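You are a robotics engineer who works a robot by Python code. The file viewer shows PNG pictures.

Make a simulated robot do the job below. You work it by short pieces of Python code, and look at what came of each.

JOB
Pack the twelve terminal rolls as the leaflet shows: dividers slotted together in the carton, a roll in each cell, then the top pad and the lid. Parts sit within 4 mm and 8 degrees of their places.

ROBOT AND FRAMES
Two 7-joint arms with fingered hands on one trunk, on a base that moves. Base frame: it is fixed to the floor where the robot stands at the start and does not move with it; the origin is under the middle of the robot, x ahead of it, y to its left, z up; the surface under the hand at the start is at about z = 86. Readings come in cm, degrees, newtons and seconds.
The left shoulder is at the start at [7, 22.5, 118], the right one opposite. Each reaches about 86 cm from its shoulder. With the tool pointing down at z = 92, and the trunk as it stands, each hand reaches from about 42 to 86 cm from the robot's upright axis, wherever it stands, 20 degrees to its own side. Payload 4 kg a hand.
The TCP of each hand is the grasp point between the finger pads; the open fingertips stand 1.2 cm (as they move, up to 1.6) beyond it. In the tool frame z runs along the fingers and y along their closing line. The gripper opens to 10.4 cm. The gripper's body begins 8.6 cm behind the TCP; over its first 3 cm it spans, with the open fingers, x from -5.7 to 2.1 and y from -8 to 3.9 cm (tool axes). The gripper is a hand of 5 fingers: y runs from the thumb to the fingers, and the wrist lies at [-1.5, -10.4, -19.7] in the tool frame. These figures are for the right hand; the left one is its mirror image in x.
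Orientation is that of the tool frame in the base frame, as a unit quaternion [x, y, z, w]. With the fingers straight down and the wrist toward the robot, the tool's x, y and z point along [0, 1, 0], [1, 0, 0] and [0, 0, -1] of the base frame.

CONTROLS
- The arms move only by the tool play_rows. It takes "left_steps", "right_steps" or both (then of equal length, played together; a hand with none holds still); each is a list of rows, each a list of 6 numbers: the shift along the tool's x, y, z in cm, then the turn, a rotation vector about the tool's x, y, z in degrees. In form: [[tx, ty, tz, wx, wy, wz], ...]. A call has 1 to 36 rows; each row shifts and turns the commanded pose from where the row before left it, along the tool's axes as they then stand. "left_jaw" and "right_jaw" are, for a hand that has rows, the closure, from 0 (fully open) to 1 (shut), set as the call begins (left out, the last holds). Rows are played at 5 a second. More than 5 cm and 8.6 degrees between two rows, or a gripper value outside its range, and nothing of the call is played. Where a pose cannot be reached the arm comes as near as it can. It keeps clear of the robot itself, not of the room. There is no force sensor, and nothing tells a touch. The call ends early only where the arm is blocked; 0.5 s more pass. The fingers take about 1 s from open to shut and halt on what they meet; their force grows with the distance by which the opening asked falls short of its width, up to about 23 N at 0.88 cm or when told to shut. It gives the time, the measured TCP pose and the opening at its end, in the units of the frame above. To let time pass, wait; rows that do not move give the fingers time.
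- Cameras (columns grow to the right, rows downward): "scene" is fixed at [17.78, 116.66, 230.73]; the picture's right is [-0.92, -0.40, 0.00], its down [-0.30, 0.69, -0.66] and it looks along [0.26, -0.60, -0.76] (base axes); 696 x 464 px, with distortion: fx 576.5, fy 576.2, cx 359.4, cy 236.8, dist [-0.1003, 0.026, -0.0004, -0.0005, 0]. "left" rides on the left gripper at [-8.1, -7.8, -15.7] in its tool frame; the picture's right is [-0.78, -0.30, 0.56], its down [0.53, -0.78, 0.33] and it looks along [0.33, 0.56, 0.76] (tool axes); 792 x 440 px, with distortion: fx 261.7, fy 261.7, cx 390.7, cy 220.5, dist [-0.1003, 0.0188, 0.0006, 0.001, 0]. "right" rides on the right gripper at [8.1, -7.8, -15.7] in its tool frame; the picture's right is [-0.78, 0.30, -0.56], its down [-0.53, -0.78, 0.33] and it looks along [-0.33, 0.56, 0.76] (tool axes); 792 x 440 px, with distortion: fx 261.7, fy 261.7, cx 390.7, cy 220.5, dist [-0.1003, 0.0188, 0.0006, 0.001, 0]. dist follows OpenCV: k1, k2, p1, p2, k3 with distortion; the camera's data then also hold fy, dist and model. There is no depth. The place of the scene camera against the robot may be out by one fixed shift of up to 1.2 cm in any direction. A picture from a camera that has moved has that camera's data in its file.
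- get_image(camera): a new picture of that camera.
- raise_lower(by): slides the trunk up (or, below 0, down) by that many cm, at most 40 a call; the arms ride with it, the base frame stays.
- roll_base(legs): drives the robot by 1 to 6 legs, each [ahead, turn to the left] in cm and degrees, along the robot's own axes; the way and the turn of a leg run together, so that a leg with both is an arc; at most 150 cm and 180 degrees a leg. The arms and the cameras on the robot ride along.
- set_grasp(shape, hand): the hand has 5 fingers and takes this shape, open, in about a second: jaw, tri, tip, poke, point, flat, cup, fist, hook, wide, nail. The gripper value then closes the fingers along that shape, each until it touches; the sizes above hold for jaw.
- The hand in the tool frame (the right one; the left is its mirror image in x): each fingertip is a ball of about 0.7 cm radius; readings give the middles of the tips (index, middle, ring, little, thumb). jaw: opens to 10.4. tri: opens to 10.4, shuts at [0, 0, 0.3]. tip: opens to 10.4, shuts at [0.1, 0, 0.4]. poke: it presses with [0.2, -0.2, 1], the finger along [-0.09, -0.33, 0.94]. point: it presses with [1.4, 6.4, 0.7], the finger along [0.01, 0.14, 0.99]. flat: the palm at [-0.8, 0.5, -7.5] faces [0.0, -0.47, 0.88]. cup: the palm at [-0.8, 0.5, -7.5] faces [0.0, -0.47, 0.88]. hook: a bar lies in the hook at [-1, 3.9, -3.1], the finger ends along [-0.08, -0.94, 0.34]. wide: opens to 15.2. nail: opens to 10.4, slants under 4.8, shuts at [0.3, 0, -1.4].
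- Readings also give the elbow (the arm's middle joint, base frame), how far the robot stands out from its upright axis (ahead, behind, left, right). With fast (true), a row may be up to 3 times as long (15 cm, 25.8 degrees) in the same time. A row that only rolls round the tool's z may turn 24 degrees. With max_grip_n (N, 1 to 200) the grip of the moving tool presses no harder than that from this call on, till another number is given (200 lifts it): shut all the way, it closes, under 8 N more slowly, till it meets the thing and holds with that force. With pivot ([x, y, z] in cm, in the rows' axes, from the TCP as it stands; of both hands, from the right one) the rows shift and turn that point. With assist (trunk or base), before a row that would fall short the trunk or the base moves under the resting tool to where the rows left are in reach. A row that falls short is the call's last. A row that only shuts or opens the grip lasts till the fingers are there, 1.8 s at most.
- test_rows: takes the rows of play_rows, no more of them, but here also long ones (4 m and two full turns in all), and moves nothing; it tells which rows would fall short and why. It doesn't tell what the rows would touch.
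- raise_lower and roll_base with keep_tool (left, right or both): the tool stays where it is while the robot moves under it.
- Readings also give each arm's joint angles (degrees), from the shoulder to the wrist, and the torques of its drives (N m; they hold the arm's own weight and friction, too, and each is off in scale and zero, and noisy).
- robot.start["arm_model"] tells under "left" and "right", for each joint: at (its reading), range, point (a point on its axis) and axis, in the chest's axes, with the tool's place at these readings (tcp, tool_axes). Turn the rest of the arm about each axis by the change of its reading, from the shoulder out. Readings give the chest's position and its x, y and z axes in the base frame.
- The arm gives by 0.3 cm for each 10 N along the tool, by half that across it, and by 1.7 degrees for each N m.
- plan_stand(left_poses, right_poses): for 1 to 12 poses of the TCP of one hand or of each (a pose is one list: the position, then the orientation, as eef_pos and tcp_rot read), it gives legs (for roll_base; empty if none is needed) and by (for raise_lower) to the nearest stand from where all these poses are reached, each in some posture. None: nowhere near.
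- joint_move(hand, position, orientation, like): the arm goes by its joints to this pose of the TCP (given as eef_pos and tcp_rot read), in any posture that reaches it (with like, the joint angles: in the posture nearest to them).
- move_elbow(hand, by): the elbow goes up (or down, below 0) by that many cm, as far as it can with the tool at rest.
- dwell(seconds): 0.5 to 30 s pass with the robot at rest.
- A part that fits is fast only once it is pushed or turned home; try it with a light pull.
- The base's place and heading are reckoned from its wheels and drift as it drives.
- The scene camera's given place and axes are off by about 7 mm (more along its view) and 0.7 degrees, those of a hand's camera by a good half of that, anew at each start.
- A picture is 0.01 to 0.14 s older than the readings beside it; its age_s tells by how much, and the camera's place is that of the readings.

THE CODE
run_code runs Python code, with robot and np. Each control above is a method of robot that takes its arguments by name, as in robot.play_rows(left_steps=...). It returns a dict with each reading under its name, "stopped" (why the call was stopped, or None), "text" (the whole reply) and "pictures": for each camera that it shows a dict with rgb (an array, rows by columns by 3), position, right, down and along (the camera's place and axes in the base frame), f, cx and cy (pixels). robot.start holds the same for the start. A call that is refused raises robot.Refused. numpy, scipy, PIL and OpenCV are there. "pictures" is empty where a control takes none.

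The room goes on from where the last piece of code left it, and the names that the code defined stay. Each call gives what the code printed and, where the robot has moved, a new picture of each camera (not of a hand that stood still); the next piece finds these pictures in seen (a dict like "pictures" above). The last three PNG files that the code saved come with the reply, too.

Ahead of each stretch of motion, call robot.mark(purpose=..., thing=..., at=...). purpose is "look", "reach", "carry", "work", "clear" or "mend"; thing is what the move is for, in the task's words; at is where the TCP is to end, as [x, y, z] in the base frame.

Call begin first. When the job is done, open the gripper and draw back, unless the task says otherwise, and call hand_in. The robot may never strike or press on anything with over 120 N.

Request:
begin()

```text
The code runs in /workdir/runs/start0.
t: 0.0
left_eef_pos: [50.93, 23.62, 117.39]
left_tcp_rot: [0.707, 0.707, 0.0, 0.0]
left_gripper_width: 10.37
left_shape: jaw
left_fingertips: [[-0.62, 5.71, 0.33], [1.09, 5.86, 0.42], [2.8, 6.03, 0.0], [4.31, 5.69, -1.9], [-0.01, -5.84, 0.19]]
left_joint angles: [78.7, 44.2, -36.0, 113.2, 63.8, -115.2, 47.0]
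left_joint torques: [13.23, 0.65, 4.81, -0.34, -0.44, 0.33, -0.01]
left_elbow: [31.69, 44.55, 114.68]
right_eef_pos: [47.57, -19.31, 116.57]
right_tcp_rot: [0.708, 0.707, 0.0, 0.0]
right_gripper_width: 10.34
right_shape: jaw
right_fingertips: [[0.58, 5.79, 0.39], [-1.05, 5.88, 0.36], [-2.83, 5.94, 0.02], [-4.33, 5.65, -1.83], [0.02, -5.85, 0.18]]
right_joint angles: [87.2, 46.0, -48.4, 120.5, 71.2, -111.7, 61.0]
right_joint torques: [13.35, 0.26, 5.04, -0.76, -0.64, 0.38, -0.01]
right_elbow: [31.0, -44.88, 118.15]
trunk travel left (down, up): [-67.5, 26.5]
robot x, y, heading: [-0.42, 0.22, -0.0]
stands out: [58.5, 27.0, 52.7, 52.9]
chest position: [-0.05, -0.08, 117.96]
chest axes: [[1.0, 0.0, -0.0002], [0.0, 1.0, 0.0], [0.0002, 0.0, 1.0]]
at 0 s; pictures: scene, right, left
```

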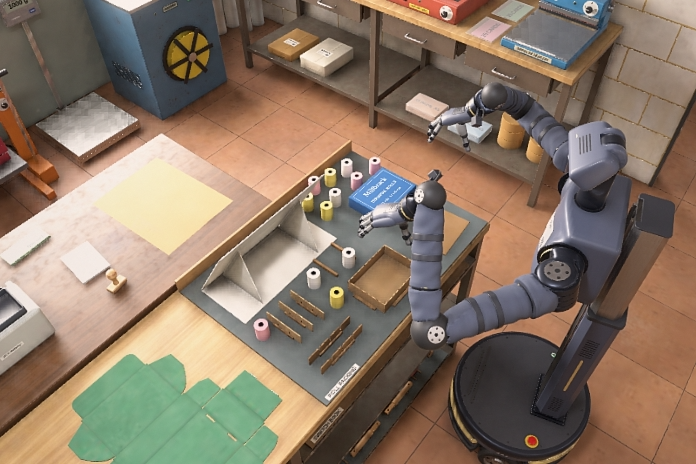

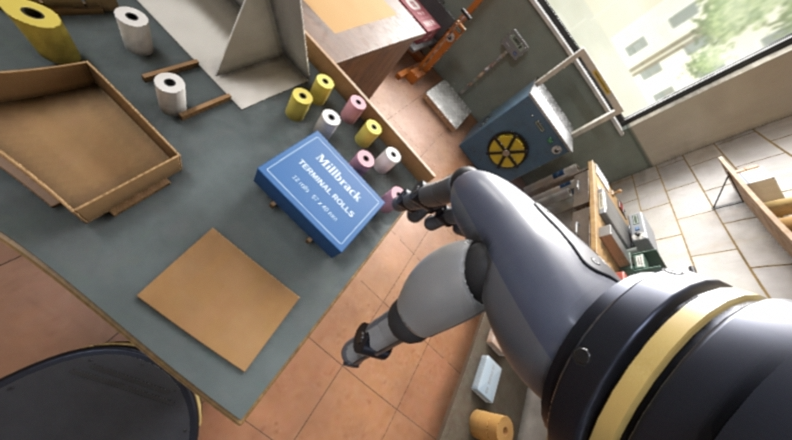

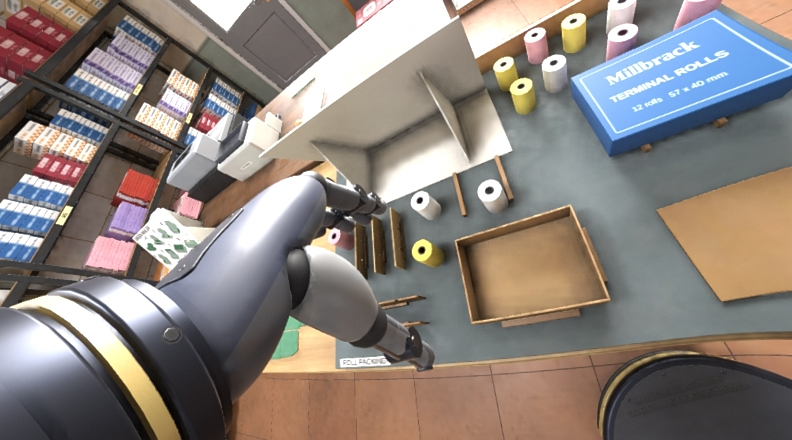

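```python
import cv2, os
from PIL import Image
print(robot.start.keys())
P=robot.start['pictures']
for k,v in P.items():
    print(k,{a:(b if a!='rgb' else b.shape) for a,b in v.items()})
print(robot.start['arm_model'])
def save(name,img,box=None,s=2):
    if box is not None:
        x0,y0,x1,y1=box; img=img[y0:y1,x0:x1]
    img=cv2.resize(img,None,fx=s,fy=s,interpolation=cv2.INTER_CUBIC)
    Image.fromarray(img).save(name)
save('a.png',P['scene']['rgb'],(170,130,500,420),4)
save('b.png',P['left']['rgb'],(250,0,792,380),2.6)
save('c.png',P['right']['rgb'],(0,0,460,430),2.6)
```

```text
dict_keys(['stopped', 'text', 't', 'left_eef_pos', 'left_tcp_rot', 'left_gripper_width', 'left_shape', 'left_fingertips', 'left_joint angles', 'left_joint torques', 'left_elbow', 'right_eef_pos', 'right_tcp_rot', 'right_gripper_width', 'right_shape', 'right_fingertips', 'right_joint angles', 'right_joint torques', 'right_elbow', 'trunk travel left (down, up)', 'robot x, y, heading', 'stands out', 'chest position', 'chest axes', 'pictures', 'arm_model'])
scene {'position': array([ 17.78, 116.66, 230.73]), 'right': array([-0.9158, -0.4017,  0.    ]), 'down': array([-0.3033,  0.6915, -0.6556]), 'along': array([ 0.2634, -0.6004, -0.7551]), 'f': 576.5, 'cx': 359.4, 'cy': 236.8, 'fy': 576.2, 'dist': array([-0.1003,  0.026 , -0.0004, -0.0005,  0.    ]), 'model': 'radial', 'age_s': 0.11, 'rgb': (464, 696, 3)}
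right {'position': array([ 39.92, -11.13, 132.32]), 'right': array([ 0.2968, -0.7756,  0.5572]), 'down': array([-0.7771, -0.5353, -0.3311]), 'along': array([ 0.555 , -0.3347, -0.7615]), 'f': 261.7, 'cx': 390.7, 'cy': 220.5, 'fy': 261.7, 'dist': array([-0.1003,  0.0188,  0.0006,  0.001 ,  0.    ]), 'model': 'radial', 'age_s': 0.118, 'rgb': (440, 792, 3)}
left {'position': array([ 43.03,  15.31, 133.17]), 'right': array([-0.2949, -0.7768, -0.5565]), 'down': array([-0.7779,  0.5334, -0.3322]), 'along': array([ 0.5549,  0.3349, -0.7616]), 'f': 261.7, 'cx': 390.7, 'cy': 220.5, 'fy': 261.7, 'dist': array([-0.1003,  0.0188,  0.0006,  0.001 ,  0.    ]), 'model': 'radial', 'age_s': 0.104, 'rgb': (440, 792, 3)}
{'left': {'at': [78.72, 44.16, -35.97, 113.22, 63.76, -115.17, 47.0], 'range': [[-66.0, 170.0], [-23.0, 147.0], [-147.0, 147.0], [2.0, 144.0], [-164.0, 164.0], [-115.0, 115.0], [-172.0, 172.0]], 'point': [[6.98, 15.5, 0.01], [6.98, 22.5, 0.01], [13.94, 29.4, -1.38], [31.31, 44.65, -3.19], [35.4, 39.03, 4.17], [40.39, 25.07, 19.16], [43.7, 25.07, 14.77]], 'axis': [[0.0, -1.0, 0.0], [0.1955, 0.0, 0.9807], [-0.7035, -0.6967, 0.1402], [0.4381, -0.5805, -0.6863], [-0.2369, 0.6619, -0.7112], [-0.584, -0.682, -0.4402], [-0.6019, 0.0, 0.7985]], 'slides': [False, False, False, False, False, False, False], 'tcp': [50.84, 23.57, -0.56], 'tool_axes': [[0.0, 1.0, 0.0], [1.0, 0.0, 0.0002], [0.0002, 0.0, -1.0]]}, 'right': {'at': [87.21, 45.96, -48.4, 120.47, 71.23, -111.66, 60.98], 'range': [[-66.0, 170.0], [-23.0, 147.0], [-147.0, 147.0], [2.0, 144.0], [-164.0, 164.0], [-115.0, 115.0], [-172.0, 172.0]], 'point': [[6.98, -15.5, 0.01], [6.98, -22.5, 0.01], [13.85, -29.62, -0.33], [31.03, -45.18, 0.17], [34.18, -37.84, 6.38], [37.1, -20.71, 18.31], [40.41, -20.71, 13.92]], 'axis': [[0.0, -1.0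, 0.0], [-0.0485, 0.0, -0.9988], [0.6943, -0.7189, -0.0337], [-0.4405, -0.4616, 0.77], [0.1385, 0.8125, 0.5663], [0.6981, -0.4856, 0.5261], [0.6017, -0.0002, -0.7987]], 'slides': [False, False, False, False, False, False, False], 'tcp': [47.54, -19.21, -1.41], 'tool_axes': [[0.0006, 1.0, 0.0001], [1.0, -0.0006, -0.0001], [-0.0001, 0.0001, -1.0]]}}
at 0 s; pictures: a.png, b.png, c.png
```

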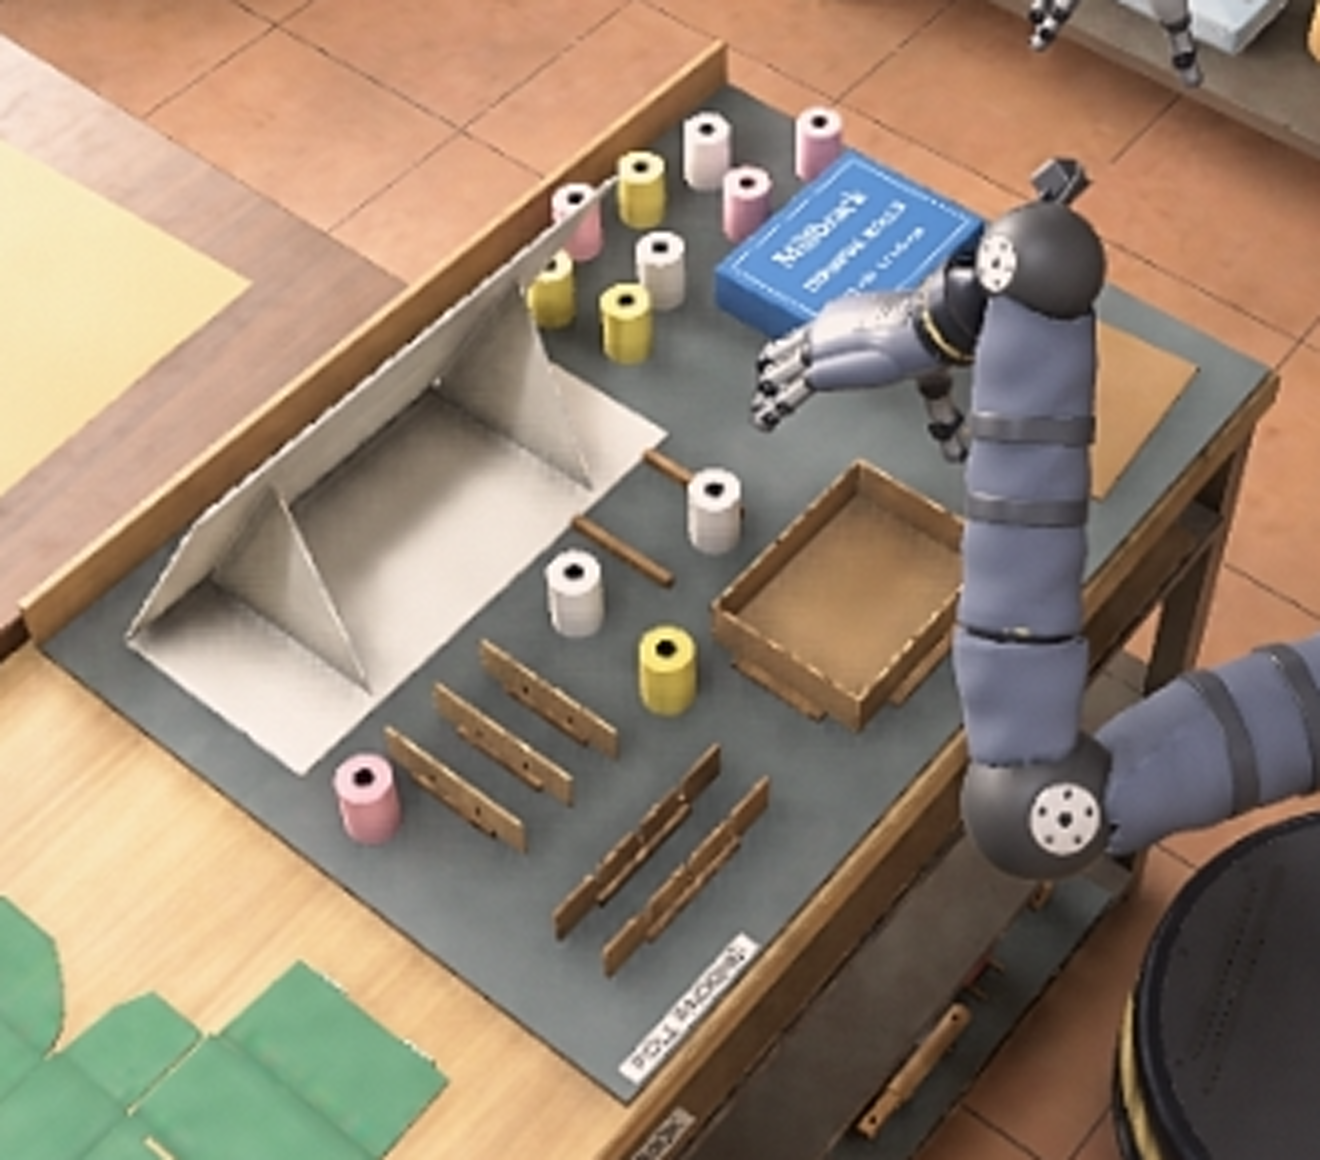

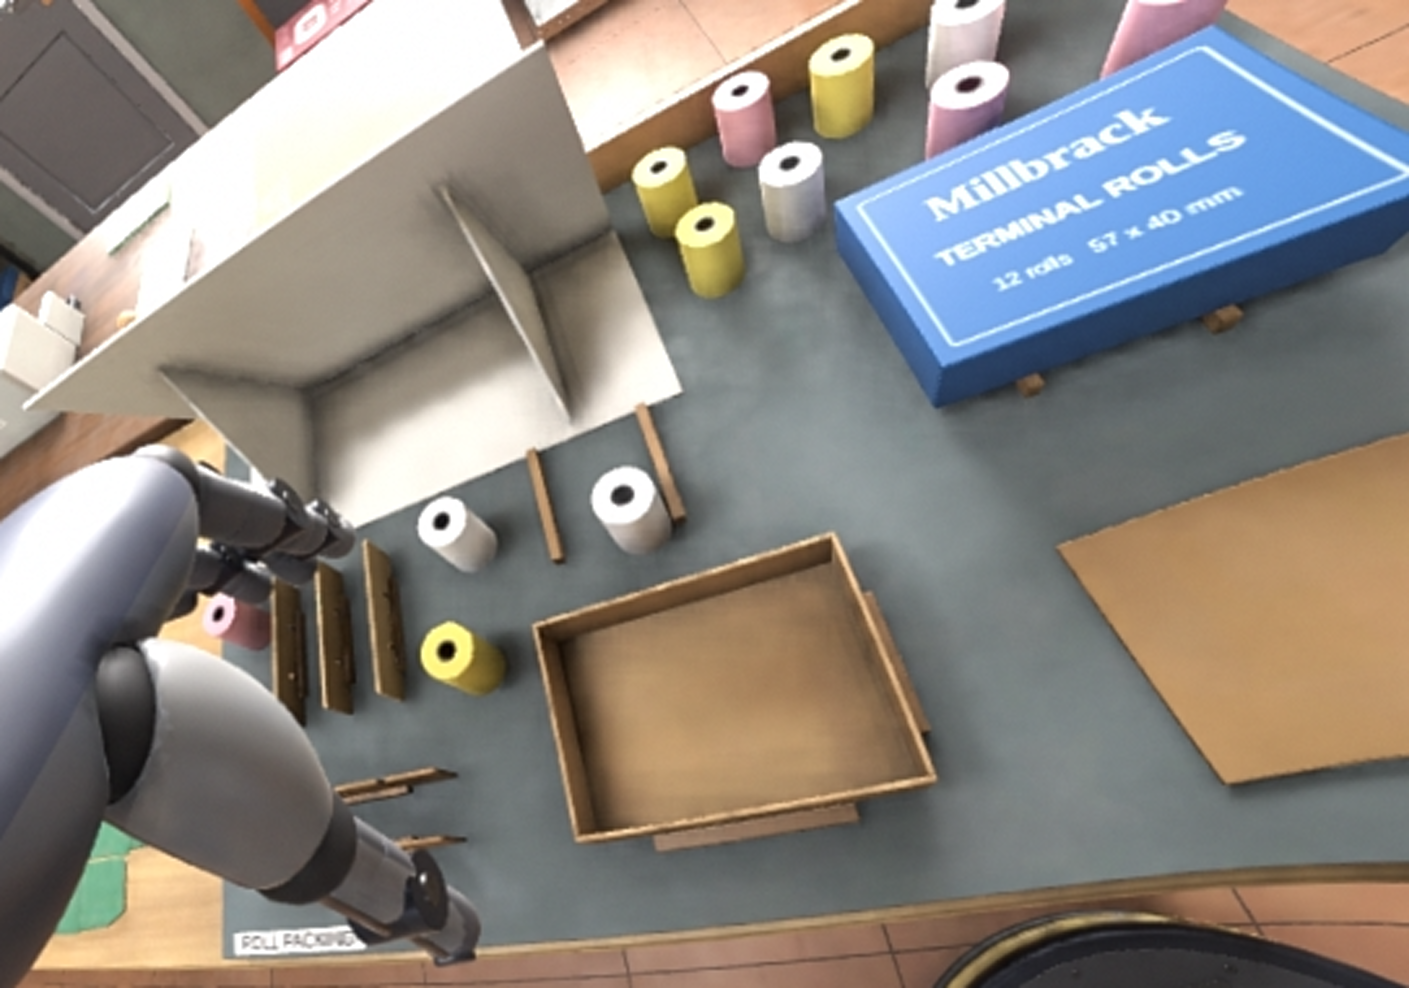

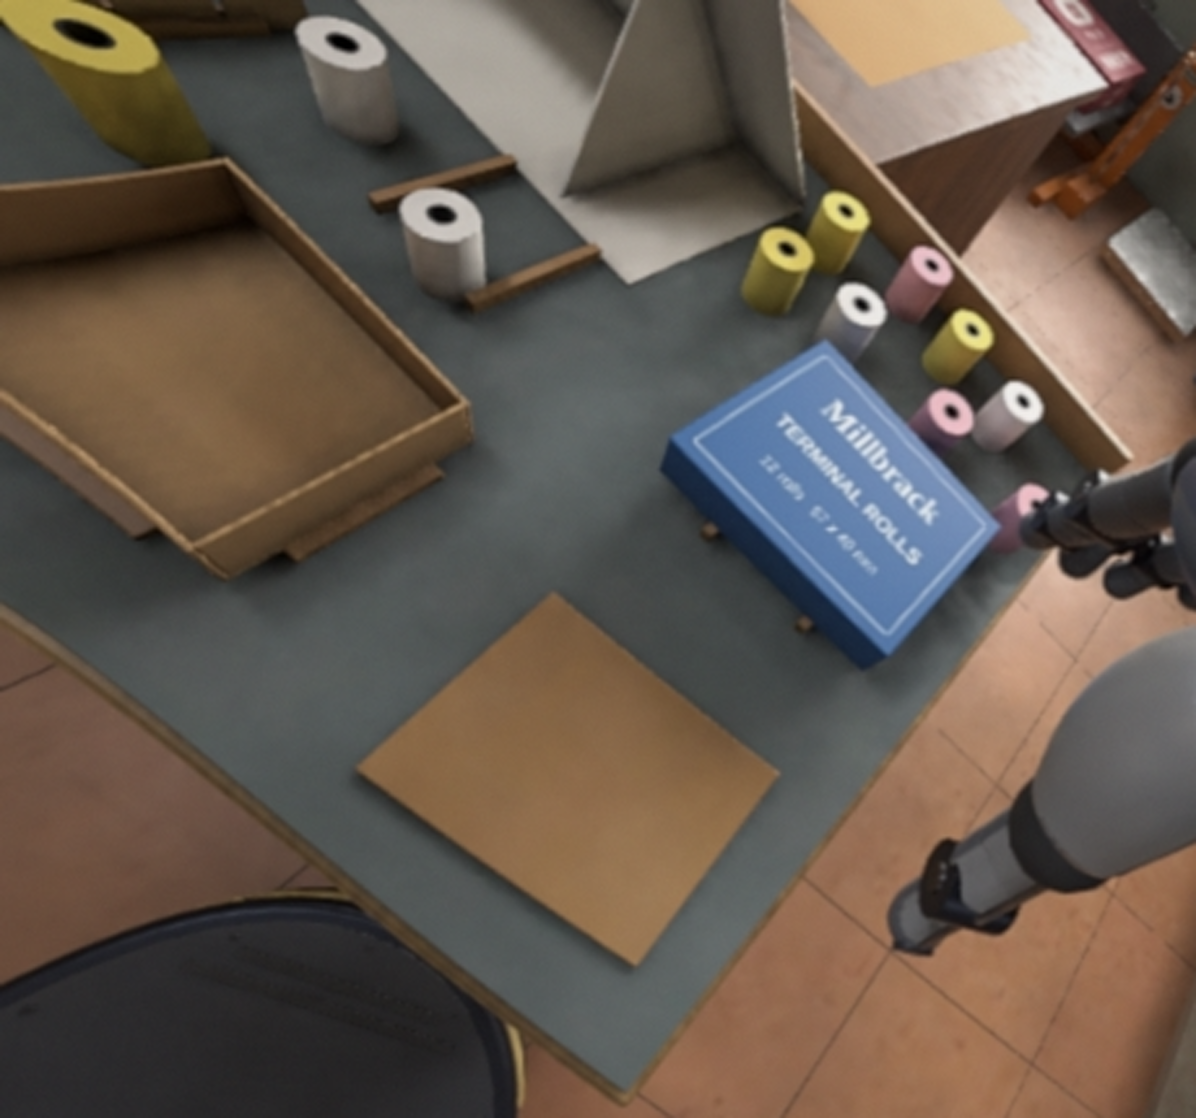

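```python
from scipy.spatial.transform import Rotation as R
def K(c): return np.array([[c['f'],0,c['cx']],[0,c.get('fy',c['f']),c['cy']],[0,0,1]])
def Rm(c): return np.array([c['right'],c['down'],c['along']])
def proj(c,p):
    p=np.atleast_2d(np.array(p,float)); q=(p-c['position'])@Rm(c).T
    x=q[:,0]/q[:,2]; y=q[:,1]/q[:,2]; k1,k2,p1,p2,k3=c['dist']; r2=x*x+y*y
    d=1+k1*r2+k2*r2*r2+k3*r2**3
    xd=x*d+2*p1*x*y+p2*(r2+2*x*x); yd=y*d+p1*(r2+2*y*y)+2*p2*x*y
    o=np.c_[c['f']*xd+c['cx'],c.get('fy',c['f'])*yd+c['cy']]
    o[q[:,2]<=0]=-1e4
    return o
def ray(c,u,v):
    xd=(u-c['cx'])/c['f']; yd=(v-c['cy'])/c.get('fy',c['f']); x,y=xd,yd
    k1,k2,p1,p2,k3=c['dist']
    for i in range(60):
        r2=x*x+y*y; d=1+k1*r2+k2*r2*r2+k3*r2**3
        x=(xd-2*p1*x*y-p2*(r2+2*x*x))/d; y=(yd-p1*(r2+2*y*y)-2*p2*x*y)/d
    r=np.array([x,y,1])@Rm(c); return r/np.linalg.norm(r)
def onz(c,u,v,z):
    r=ray(c,u,v); return c['position']+r*(z-c['position'][2])/r[2]
def tri(obs):
    A=np.zeros((3,3)); b=np.zeros(3); L=[]
    for c,u,v in obs:
        r=ray(c,u,v); M=np.eye(3)-np.outer(r,r); A+=M; b+=M@c['position']; L.append((M,c['position']))
    p=np.linalg.solve(A,b)
    return p,[round(float(np.linalg.norm(M@(p-o))),2) for M,o in L]
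def ortho(c,z,x0,x1,y0,y1,s=10,grid=5):
    # up = +x, left = +y
    xs=x1-(np.arange(int((x1-x0)*s))+.5)/s; ys=y1-(np.arange(int((y1-y0)*s))+.5)/s
    X,Y=np.meshgrid(xs,ys,indexing='ij')
    uv=proj(c,np.c_[X.ravel(),Y.ravel(),np.full(X.size,z)]).astype(np.float32).reshape(X.shape+(2,))
    im=cv2.remap(c['rgb'],uv[...,0],uv[...,1],cv2.INTER_CUBIC)
    im=np.ascontiguousarray(im)
    if grid:
        ov=im.copy()
        for x in np.arange(np.ceil(x0/grid)*grid,x1,grid):
            r=int(round((x1-x)*s-.5)); cv2.line(ov,(0,r),(im.shape[1],r),(0,255,255),1); cv2.putText(im,'%g'%x,(2,r-2),0,0.4,(255,0,0),1); cv2.putText(ov,'%g'%x,(2,r-2),0,0.4,(255,0,0),1)
        for y in np.arange(np.ceil(y0/grid)*grid,y1,grid):
            r=int(round((y1-y)*s-.5)); cv2.line(ov,(r,0),(r,im.shape[0]),(0,255,255),1); cv2.putText(im,'%g'%y,(r+2,12),0,0.4,(255,0,0),1); cv2.putText(ov,'%g'%y,(r+2,12),0,0.4,(255,0,0),1)
        im=cv2.addWeighted(im,.7,ov,.3,0)
    return im
def sv(name,im): Image.fromarray(im).save(name)
S0,L0,R0=P['scene'],P['left'],P['right']
for n,c in (('a',S0),('b',L0),('c',R0)):
    sv(n+'.png',ortho(c,86,20,105,-50,60,11))
# stand corners
sc=lambda u,v:(S0,170+u/4-.375,130+v/4-.375)
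lc=lambda u,v:(L0,250+u/2.6-.3,v/2.6-.3)
rc=lambda u,v:(R0,u/2.6-.3,v/2.6-.3)
print('base near right',tri([sc(668,435),lc(681,391),rc(632,283)]))
print('gusset toe',tri([sc(590,490),lc(572,420),rc(565,195)]))
print('top right',tri([sc(618,178),lc(541,42)]))
print('top left',tri([sc(195,528),lc(25,406)]))
print('base far right',tri([lc(612,230),rc(803,210)]))
print('carton far right',tri([sc(862,461),lc(834,535),rc(468,402)]))
print('carton far left',tri([sc(712,606),lc(535,626),rc(227,159)]))
print('carton near left',tri([sc(859,702),lc(577,840)]))
print('carton near right',tri([lc(936,780),rc(193,547)]))
```

```text
base near right (array([74.25227144,  6.3829789 , 87.44878321]), [0.08, 0.3, 0.23])
gusset toe (array([77.52608237, 14.13579043, 87.50830867]), [0.1, 0.22, 0.16])
top right (array([ 78.20229679,   5.09165671, 113.4259591 ]), [0.11, 0.11])
top left (array([ 89.08684883,  45.96514167, 113.40205261]), [0.09, 0.09])
base far right (array([92.19273629,  1.68498383, 87.58010186]), [0.15, 0.15])
carton far right (array([57.48410115,  5.95257611, 91.71809596]), [0.01, 0.29, 0.29])
carton far left (array([62.33630126, 23.54723391, 91.49233239]), [0.16, 0.29, 0.13])
carton near left (array([49.01314873, 27.10797203, 91.47708921]), [0.13, 0.13])
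carton near right (array([44.40435883,  9.43742924, 91.64142564]), [0.33, 0.33])
at 0 s; pictures: a.png, b.png, c.png
```

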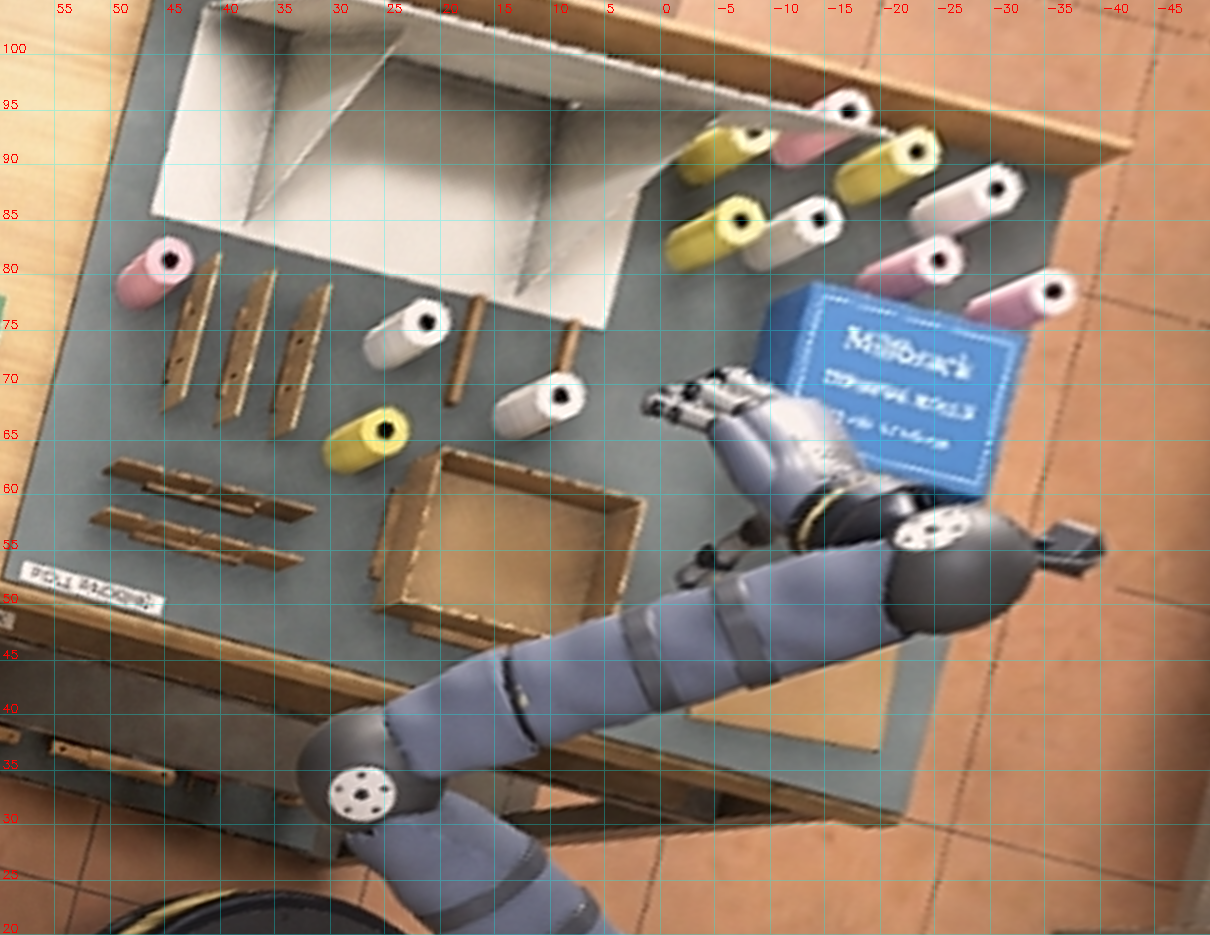

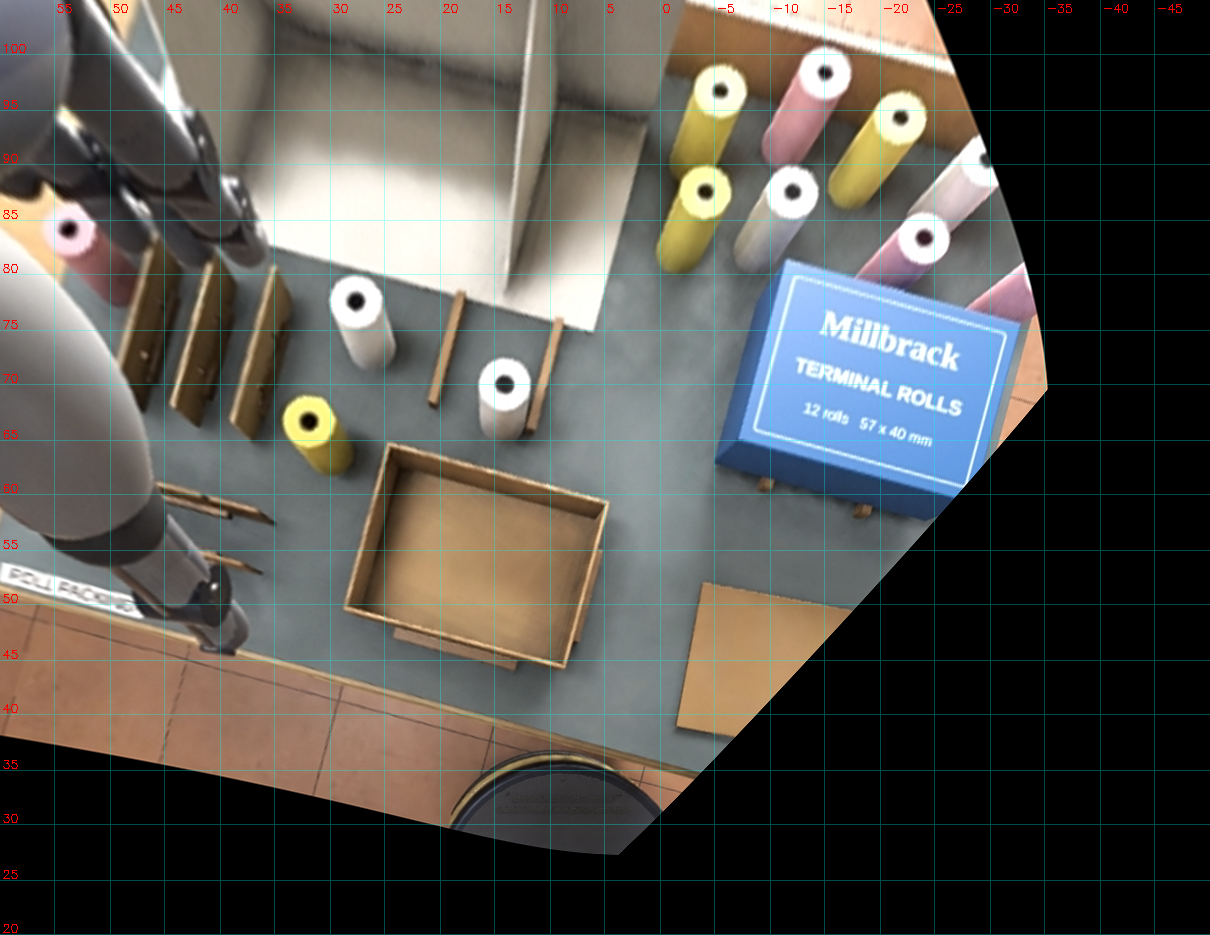

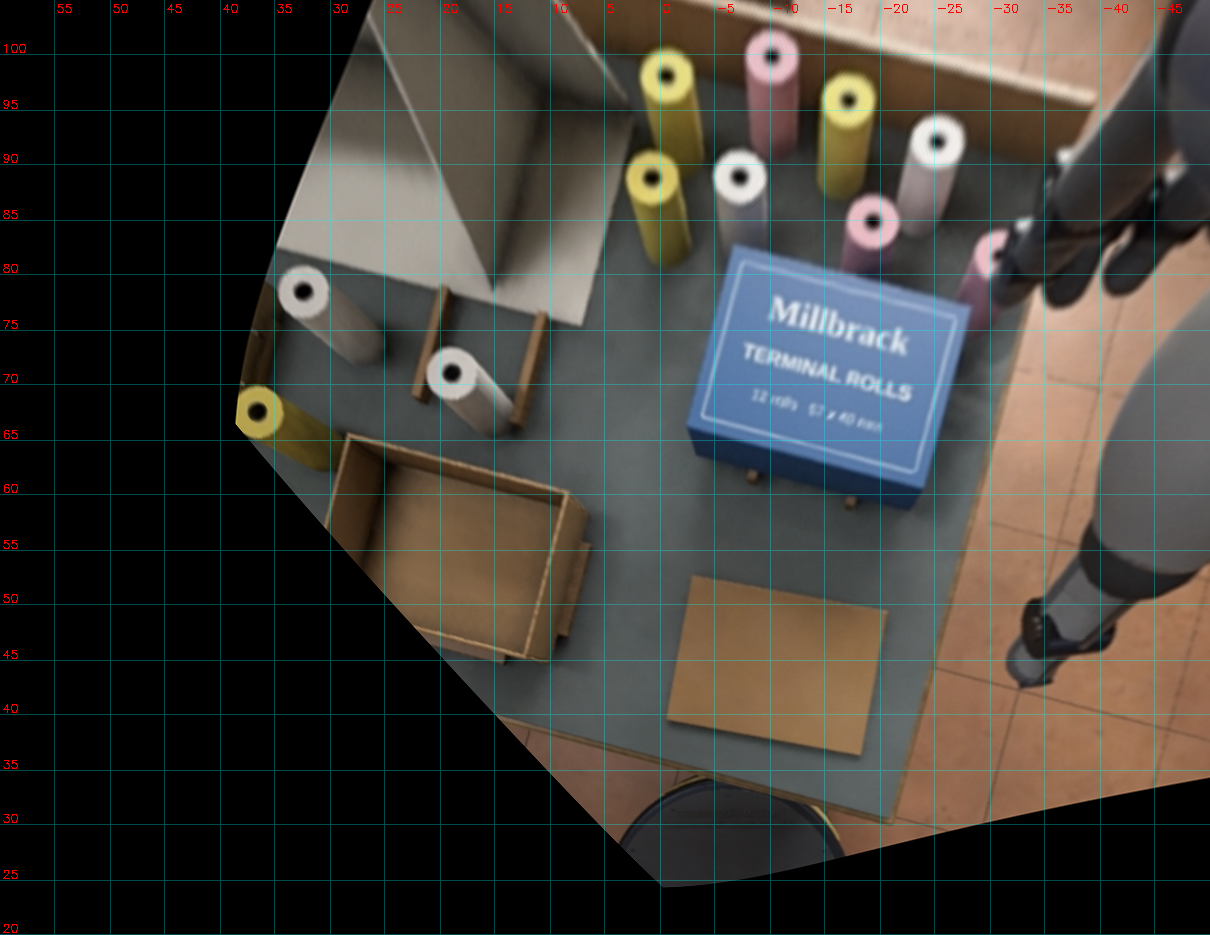

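```python
def darkc(c,u,v,r=4):
    g=c['rgb'].astype(float).sum(2)/3
    for it in range(3):
        u0,v0=int(round(u)),int(round(v))
        w=g[v0-r:v0+r+1,u0-r:u0+r+1]
        lo=w.min(); hi=np.percentile(w,85); m=np.clip((hi+lo)/2+ (hi-lo)*.2-w,0,None)
        yy,xx=np.mgrid[-r:r+1,-r:r+1]; m=m*((xx**2+yy**2)<=r*r)
        u=u0+(m*xx).sum()/m.sum(); v=v0+(m*yy).sum()/m.sum()
    return u,v
rollobs={
'P1':[sc(363,778),lc(218,616)],
'W1':[sc(573,571),lc(441,521),rc(343,42)],
'Y1':[sc(665,648),lc(446,651),rc(86,33)],
'W2':[sc(714,490),lc(623,495),rc(442,214)],
'Y2':[sc(626,300),lc(706,223),rc(787,248)],
'Y3':[lc(659,166),rc(846,211)],
'W3':[sc(659,247),lc(791,162),rc(862,304)],
'P2':[sc(575,198),lc(740,91),rc(931,265)],
'Y4':[sc(640,167),lc(841,54),rc(973,330)],
'P3':[sc(747,183),lc(968,85),rc(952,412)],
'W4':[sc(706,129),rc(1023,401)],
'P4':[sc(820,122)],
}
th=np.radians(-15); U=np.array([np.cos(th),np.sin(th),0]); V=np.array([-np.sin(th),np.cos(th),0])
np.set_printoptions(precision=2,suppress=True,linewidth=150)
rolls={}; robs={}
for k,o in rollobs.items():
    o=[(c,)+darkc(c,u,v,3 if c is S0 else 4) for c,u,v in o]; robs[k]=o
    if len(o)>1: p,e=tri(o)
    else: p,e=onz(*o[0],92.9),None
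    rolls[k]=p; print(k,p,e,'uv',round(p@U,1),round(p@V,1))
for n,o in {'pad far left':[lc(1058,548),rc(554,592)],'pad near left':[lc(1227,783),rc(358,769)],'pad near right':[sc(1199,368),rc(635,966)],
 'lid far left':[sc(716,268),lc(835,205),rc(826,341)],'lid near left':[lc(943,365),rc(670,440)],'lid far right':[sc(848,148),lc(1213,26),rc(1001,525)],'lid near right':[sc(985,215),rc(889,653)],
 'lid near left bottom':[lc(937,406),rc(660,470)],'table near right':[sc(1272,368),rc(626,1090)],'stick':[lc(1030,385),rc(710,531)],'stick2':[lc(1222,320),rc(805,624)]}.items():
    p,e=tri(o); print(n,p,e,'uv',round(p@U,1),round(p@V,1))
save('a.png',S0['rgb'],(280,200,620,464),4)
save('b.png',S0['rgb'],(245,280,375,385),10)
save('c.png',L0['rgb'],(325,195,445,340),8)
```

```text
P1 [78.15 48.05 93.  ] [0.1, 0.1] uv 63.1 66.6
W1 [72.72 25.82 92.94] [0.17, 0.18, 0.03] uv 63.6 43.8
Y1 [63.4  29.43 92.95] [0.19, 0.21, 0.03] uv 53.6 44.8
W2 [66.32 14.28 92.99] [0.2, 0.25, 0.07] uv 60.4 31.0
Y2 [81.38 -1.22 93.  ] [0.29, 0.34, 0.16] uv 78.9 19.9
Y3 [88.52 -2.29 93.41] [0.16, 0.16] uv 86.1 20.7
W3 [81.44 -8.01 92.98] [0.32, 0.38, 0.18] uv 80.7 13.3
P2 [ 90.79 -10.55  92.93] [0.32, 0.41, 0.23] uv 90.4 13.3
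Y4 [ 87.34 -16.45  92.93] [0.31, 0.43, 0.22] uv 88.6 6.7
P3 [ 77.91 -18.26  93.  ] [0.33, 0.43, 0.18] uv 80.0 2.5
W4 [ 84.19 -23.15  93.18] [0.14, 0.14] uv 87.3 -0.6
P4 [ 75.61 -28.52  92.9 ] None uv 80.4 -8.0
pad far left [51.89 -3.28 87.71] [0.3, 0.3] uv 51.0 10.3
pad near left [39.37 -1.03 87.52] [0.24, 0.24] uv 38.3 9.2
pad near right [ 36.41 -17.92  87.97] [0.06, 0.06] uv 39.8 -7.9
lid far left [76.03 -7.58 92.98] [0.32, 0.41, 0.13] uv 75.4 12.4
lid near left [61.92 -3.88 93.11] [0.11, 0.11] uv 60.8 12.3
lid far right [ 71.35 -25.82  93.03] [0.47, 0.64, 0.23] uv 75.6 -6.5
lid near right [ 57.31 -21.75  94.16] [0.15, 0.15] uv 61.0 -6.2
lid near left bottom [61.85 -3.85 89.05] [0.18, 0.18] uv 60.7 12.3
table near right [ 30.86 -20.53  87.77] [0.18, 0.18] uv 35.1 -11.8
stick [60.38 -8.55 88.17] [0.27, 0.27] uv 60.5 7.4
stick2 [ 58.19 -17.08  87.97] [0.35, 0.35] uv 60.6 -1.4
at 0 s; pictures: a.png, b.png, c.png
```

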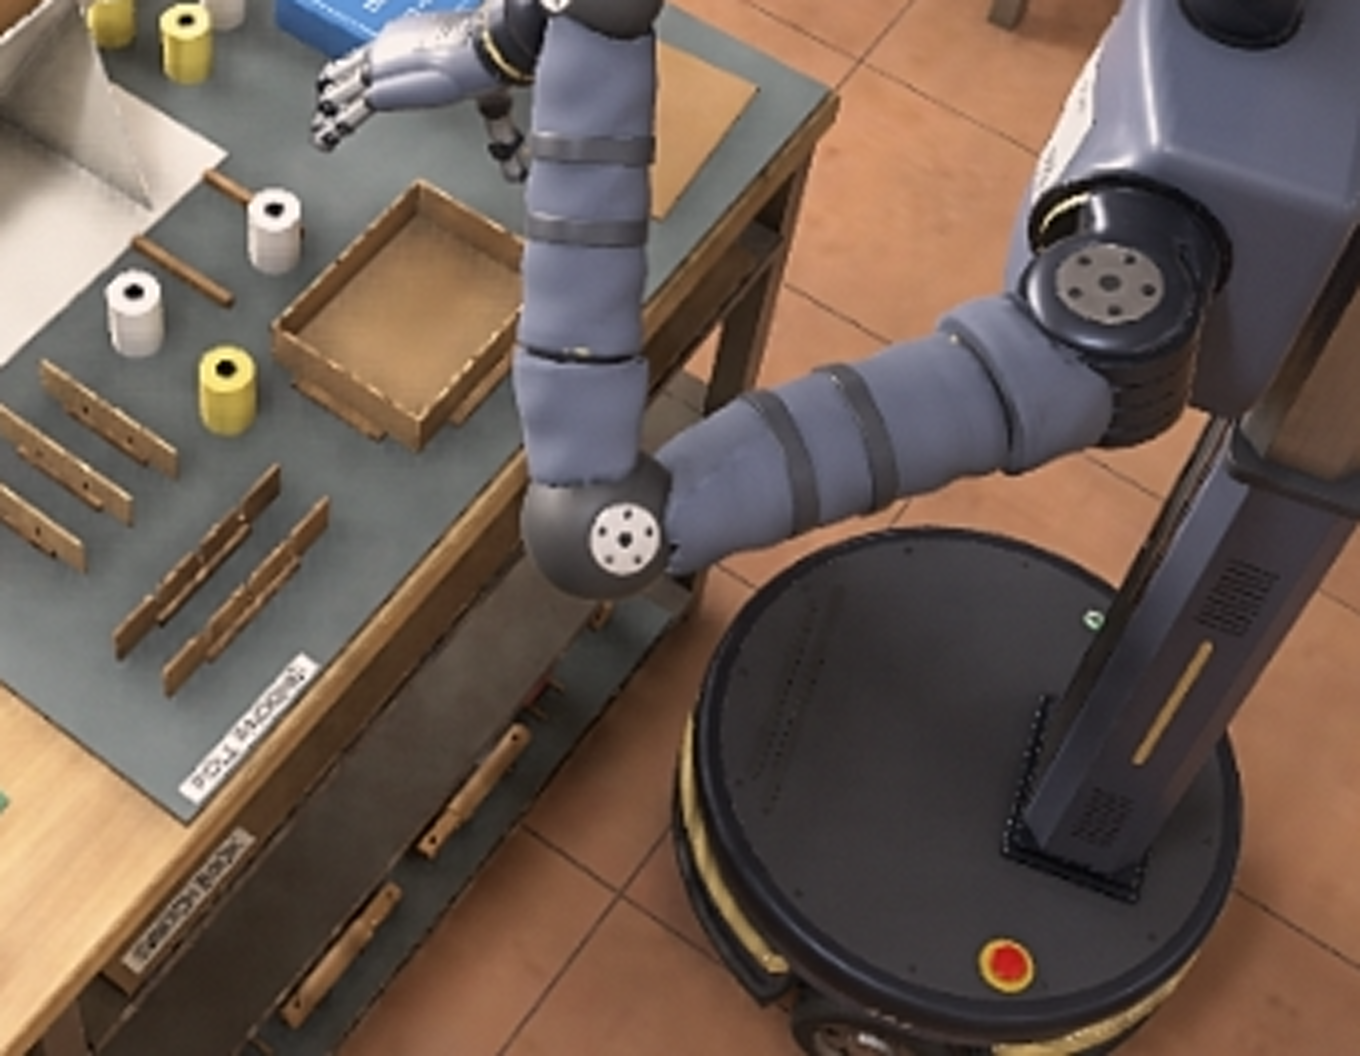

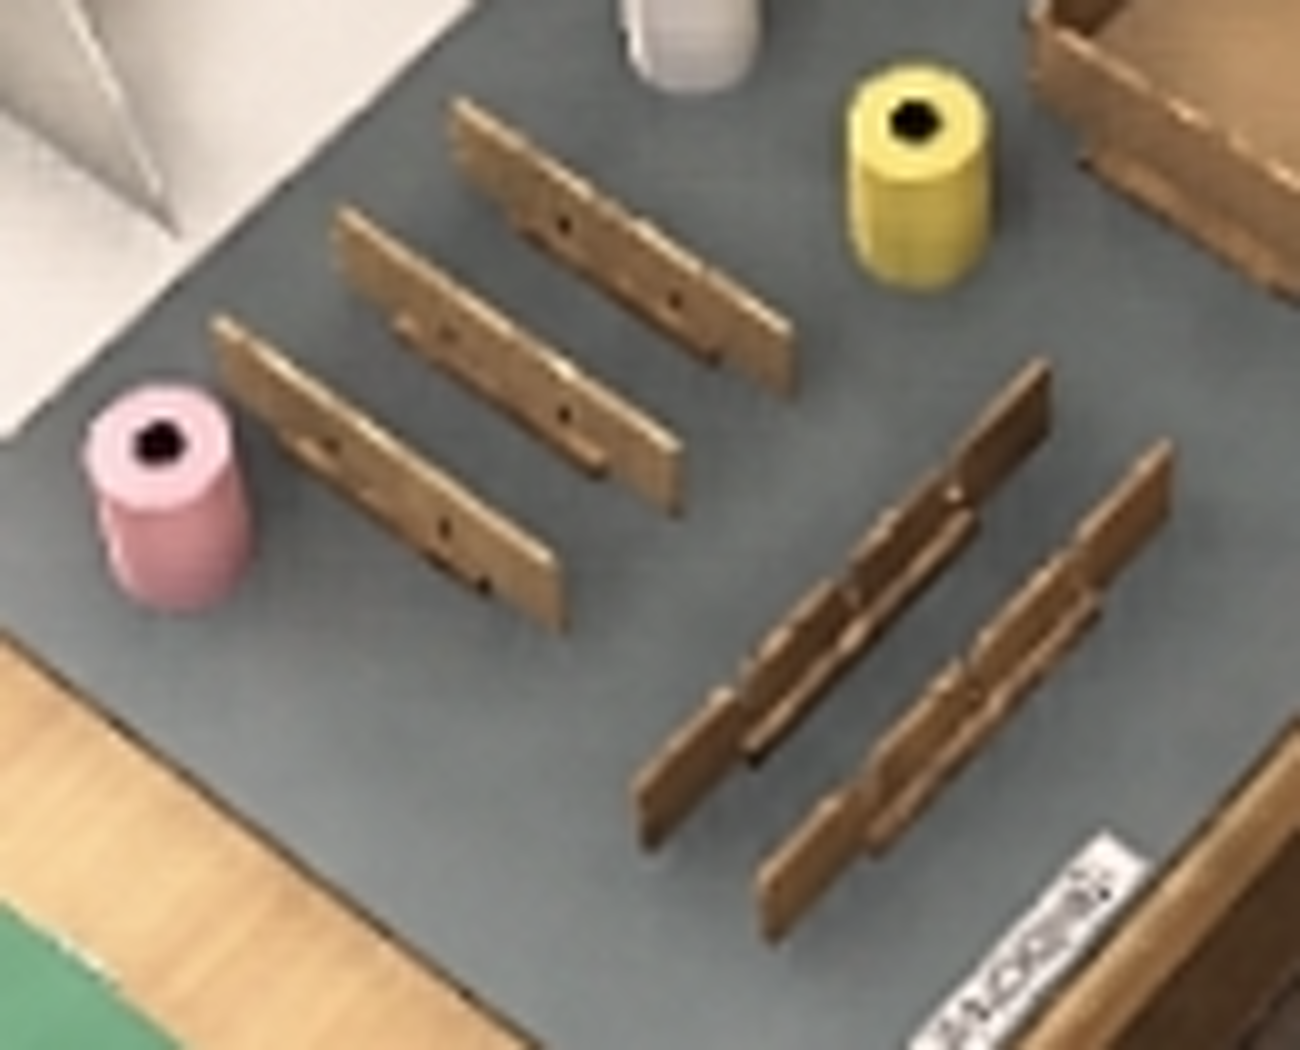

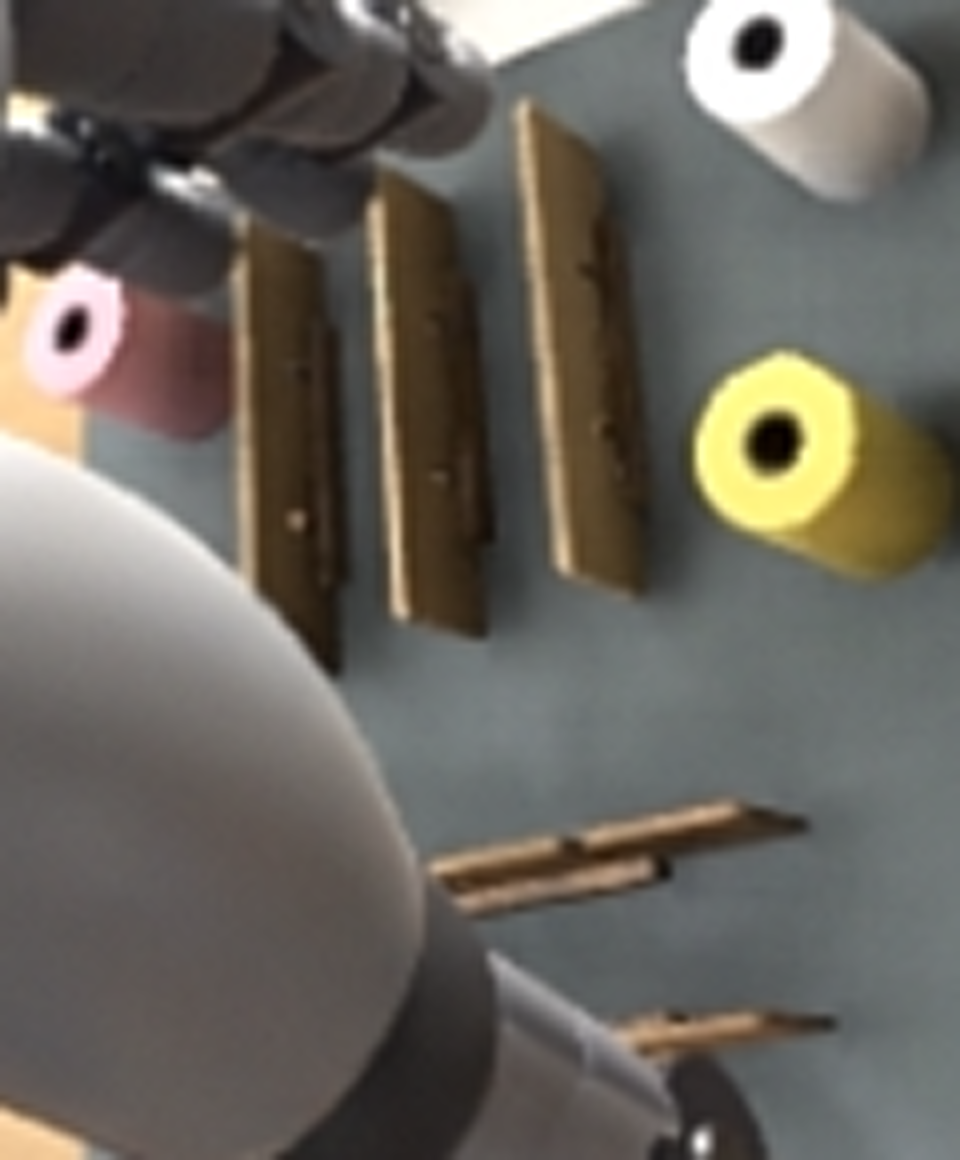

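```python
from scipy.optimize import least_squares
AM=robot.start['arm_model']
def fk(h,q,full=False):
    m=AM[h]; Rr=np.eye(3); t=np.zeros(3); pts=[]
    for i in range(7):
        a=np.array(m['axis'][i]); p=np.array(m['point'][i]); pts.append(Rr@p+t)
        Ri=R.from_rotvec(a/np.linalg.norm(a)*np.radians(q[i]-m['at'][i])).as_matrix()
        t=t+Rr@(p-Ri@p); Rr=Rr@Ri
    pos=Rr@np.array(m['tcp'])+t; rot=Rr@np.array(m['tool_axes']).T
    return (pos,rot,pts) if full else (pos,rot)
def Rz(a): return R.from_euler('z',a,degrees=True).as_matrix()
DOWN=np.array([[0,1,0],[1,0,0],[0,0,-1.]]).T
def ik(h,pos,rot,stand,q0=None,wq=0.003):
    bx,by,hd,cz=stand; B=Rz(hd); p=B.T@(np.array(pos)-[bx,by,cz]); r=B.T@rot
    rg=np.array(AM[h]['range']); 
    if q0 is None: q0=np.array([60,40,-40,90,60,-60,40.])
    q0=np.clip(q0,rg[:,0]+1,rg[:,1]-1)
    def f(q):
        a,b=fk(h,q); return np.r_[a-p,R.from_matrix(b@r.T).as_rotvec()*30,wq*(q-q0)]
    s=least_squares(f,q0,bounds=(rg[:,0],rg[:,1]),max_nfev=60)
    return s.x,np.linalg.norm(s.fun[:6])
def T(u,v,z): return u*U+v*V+np.array([0,0,z])
def yawT(a): return Rz(-15+a)@DOWN
def mkstand(u,v,hd,cz): p=T(u,v,0); return (p[0],p[1],hd-15,cz)
def ev(st,items):
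    for n,h,p,r in items:
        q,e=ik(h,p,r,st); el=Rz(st[2])@fk(h,q,True)[2][3]+[st[0],st[1],st[3]]
        print('  %-14s %s e=%.2f'%(n,h[0],e),q.round(0),'elbow uvz',np.array([el@U,el@V,el[2]]).round(0))
items=[('long pick','left',T(43,57,90),yawT(0)),('long place','left',T(45,30,90),yawT(0)),('short pick','left',T(60,62,90),yawT(-90)),('short place','left',T(47,25,90),yawT(-90)),('short place','left',T(47,34,90),yawT(-90)),
('P1','left',T(63,66.6,92),yawT(-45)),('cell','left',T(43,23,92),yawT(-45)),('cell','left',T(43,36,92),yawT(-45)),('hold long','right',T(45,23,90),yawT(0)),
('P2','right',T(90.4,13.3,92),yawT(15)),('Y3','right',T(86.1,20.7,92),yawT(40)),('cell','right',T(43,36,92),yawT(45)),('cell','right',T(43,23,92),yawT(45)),('lid','right',T(68,3,92),yawT(0)),('pad','right',T(45,1,88),yawT(0)),('lid on','right',T(47,30,92),yawT(0))]
for st in [(5,20,0,130),(5,20,-30,135),(5,20,20,120)]:
    print(st); ev(mkstand(*st),items)
```

```text
(5, 20, 0, 130)
  long pick      l e=0.01 [ 26.  88. -70. 125.  14. -38.  78.] elbow uvz [ 14.  75. 128.]
  long place     l e=0.00 [ 26.  37. -67. 127.   4. -89.  71.] elbow uvz [ 25.  61. 106.]
  short pick     l e=0.01 [  48.   42.  -33.   41.   87.  -93. -105.] elbow uvz [ 32.  64. 114.]
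  short place    l e=0.00 [ 42.  37. -66. 105.  74. -60. -37.] elbow uvz [ 31.  61. 110.]
  short place    l e=0.00 [ 35.  48. -56. 106.  83. -62. -50.] elbow uvz [ 26.  66. 112.]
  P1             l e=0.00 [ 38.  51. -27.  57.  88. -68. -63.] elbow uvz [ 27.  68. 114.]
  cell           l e=0.00 [ 36.  38. -71. 126.  26. -68.  35.] elbow uvz [ 29.  61. 108.]
  cell           l e=0.00 [ 30.  63. -63. 130.  39. -49.  23.] elbow uvz [ 21.  71. 116.]
  hold long      r e=0.00 [ 35.  14. -78. 113.   2. -99.  78.] elbow uvz [ 31.  -9. 104.]
  P2             r e=7.05 [ 71.  -7. -45.   7.  43. -34.  -3.] elbow uvz [ 43.   3. 121.]
  Y3             r e=6.16 [ 71. -10. -45.   7.  61. -39. -35.] elbow uvz [ 43.   5. 121.]
  cell           r e=0.00 [ 45.   4. -82. 103.  20. -75.  46.] elbow uvz [ 36.  -3. 107.]
  cell           r e=0.00 [ 39.  27. -75. 121.  23. -72.  39.] elbow uvz [ 32. -16. 107.]
  lid            r e=0.00 [ 48.  32. -59.  87.  28. -66.  49.] elbow uvz [ 34. -19. 111.]
  pad            r e=0.00 [ 18.  52. -58. 128.   7. -73.  69.] elbow uvz [ 19. -28. 110.]
  lid on         r e=0.00 [  43.    3.  -80.  102.    6. -100.   81.] elbow uvz [ 35.  -2. 106.]
(5, 20, -30, 135)
  long pick      l e=0.01 [  21.  103. -112.  120.  -48.  -48.  158.] elbow uvz [ 36.  66. 140.]
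  long place     l e=0.00 [  2.  66. -62. 135.  -8. -83. 107.] elbow uvz [ 38.  61. 120.]
  short pick     l e=0.01 [ -21.   61.   21.   52.  106.  -84. -113.] elbow uvz [ 34.  63. 120.]
  short place    l e=0.01 [ 27.  76. -73. 118.  68. -24. -22.] elbow uvz [ 42.  61. 127.]
  short place    l e=0.02 [ 19.  88. -72. 116. 109. -15. -66.] elbow uvz [ 40.  64. 133.]
  P1             l e=0.60 [ 101.  102. -147.   64.  164.  -40.  -99.] elbow uvz [ 34.  67. 132.]
  cell           l e=0.00 [  6.  68. -61. 136.  -1. -56.  68.] elbow uvz [ 39.  61. 121.]
  cell           l e=0.01 [ 21.  94. -92. 134. -29. -35. 100.] elbow uvz [ 39.  65. 135.]
  hold long      r e=0.00 [ 35. -10. -90.  86.   2. -78.  65.] elbow uvz [ 20.  -6. 109.]
  P2             r e=19.76 [ 67. -23. -90.  23.  63. -24.  12.] elbow uvz [ 31.  -4. 123.]
  Y3             r e=19.04 [ 65. -23. -90.  28.  83. -26. -23.] elbow uvz [ 30.  -4. 123.]
  cell           r e=0.00 [ 41. -21. -95.  75.  27. -58.  27.] elbow uvz [ 24.  -1. 112.]
  cell           r e=0.00 [ 44.  -1. -89.  93.  32. -58.  20.] elbow uvz [ 21. -12. 111.]
  lid            r e=0.01 [ 58. -16. -70.  33.  34. -44.  26.] elbow uvz [ 28.  -7. 119.]
  pad            r e=0.00 [ 33.  20. -73. 100.  11. -64.  47.] elbow uvz [ 10. -20. 109.]
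  lid on         r e=0.00 [ 38. -23. -93.  73.   5. -78.  69.] elbow uvz [ 23.   1. 112.]
(5, 20, 20, 120)
  long pick      l e=0.00 [ 41.  61. -53. 123.  46. -65.  38.] elbow uvz [  6.  74. 108.]
  long place     l e=0.00 [ 50.  17. -74. 122.  22. -97.  65.] elbow uvz [ 25.  59. 100.]
  short pick     l e=0.94 [  78.    9.  -44.    7.   79.  -98. -113.] elbow uvz [ 33.  58. 115.]
  short place    l e=0.00 [ 56.  12. -66.  94.  80. -77. -39.] elbow uvz [ 28.  58. 102.]
  short place    l e=0.00 [ 53.  22. -59.  96.  85. -81. -48.] elbow uvz [ 24.  62. 102.]
  P1             l e=0.01 [ 68.  22. -39.  36.  78. -79. -64.] elbow uvz [ 28.  64. 110.]
  cell           l e=0.00 [ 57.  16. -76. 119.  46. -75.  29.] elbow uvz [ 27.  60. 103.]
  cell           l e=0.00 [ 54.  37. -66. 124.  58. -69.  12.] elbow uvz [ 19.  69. 104.]
  hold long      r e=0.01 [  59.   34.  -85.  137.   28. -115.  108.] elbow uvz [ 48.  -6. 105.]
  P2             r e=0.01 [ 72.  25. -52.  33.  51. -55.   8.] elbow uvz [ 51.  -1. 112.]
  Y3             r e=0.01 [ 69.  24. -49.  40.  62. -59. -14.] elbow uvz [ 51.  -0. 110.]
  cell           r e=0.00 [ 52.  22. -71. 126.  28. -95.  60.] elbow uvz [ 46.  -0. 101.]
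  cell           r e=0.20 [ 41.  47. -61. 144.  31. -88.  55.] elbow uvz [ 43. -14. 103.]
  lid            r e=0.00 [ 41.  68. -47. 112.  42. -74.  61.] elbow uvz [ 39. -23. 111.]
  pad            r e=3.75 [ 19.  89. -58. 144.  19. -67.  95.] elbow uvz [ 32. -29. 118.]
  lid on         r e=0.01 [  65.   23.  -84.  125.   33. -115.  108.] elbow uvz [ 50.   1. 107.]
at 0 s; pictures: none, as the robot has not moved
```

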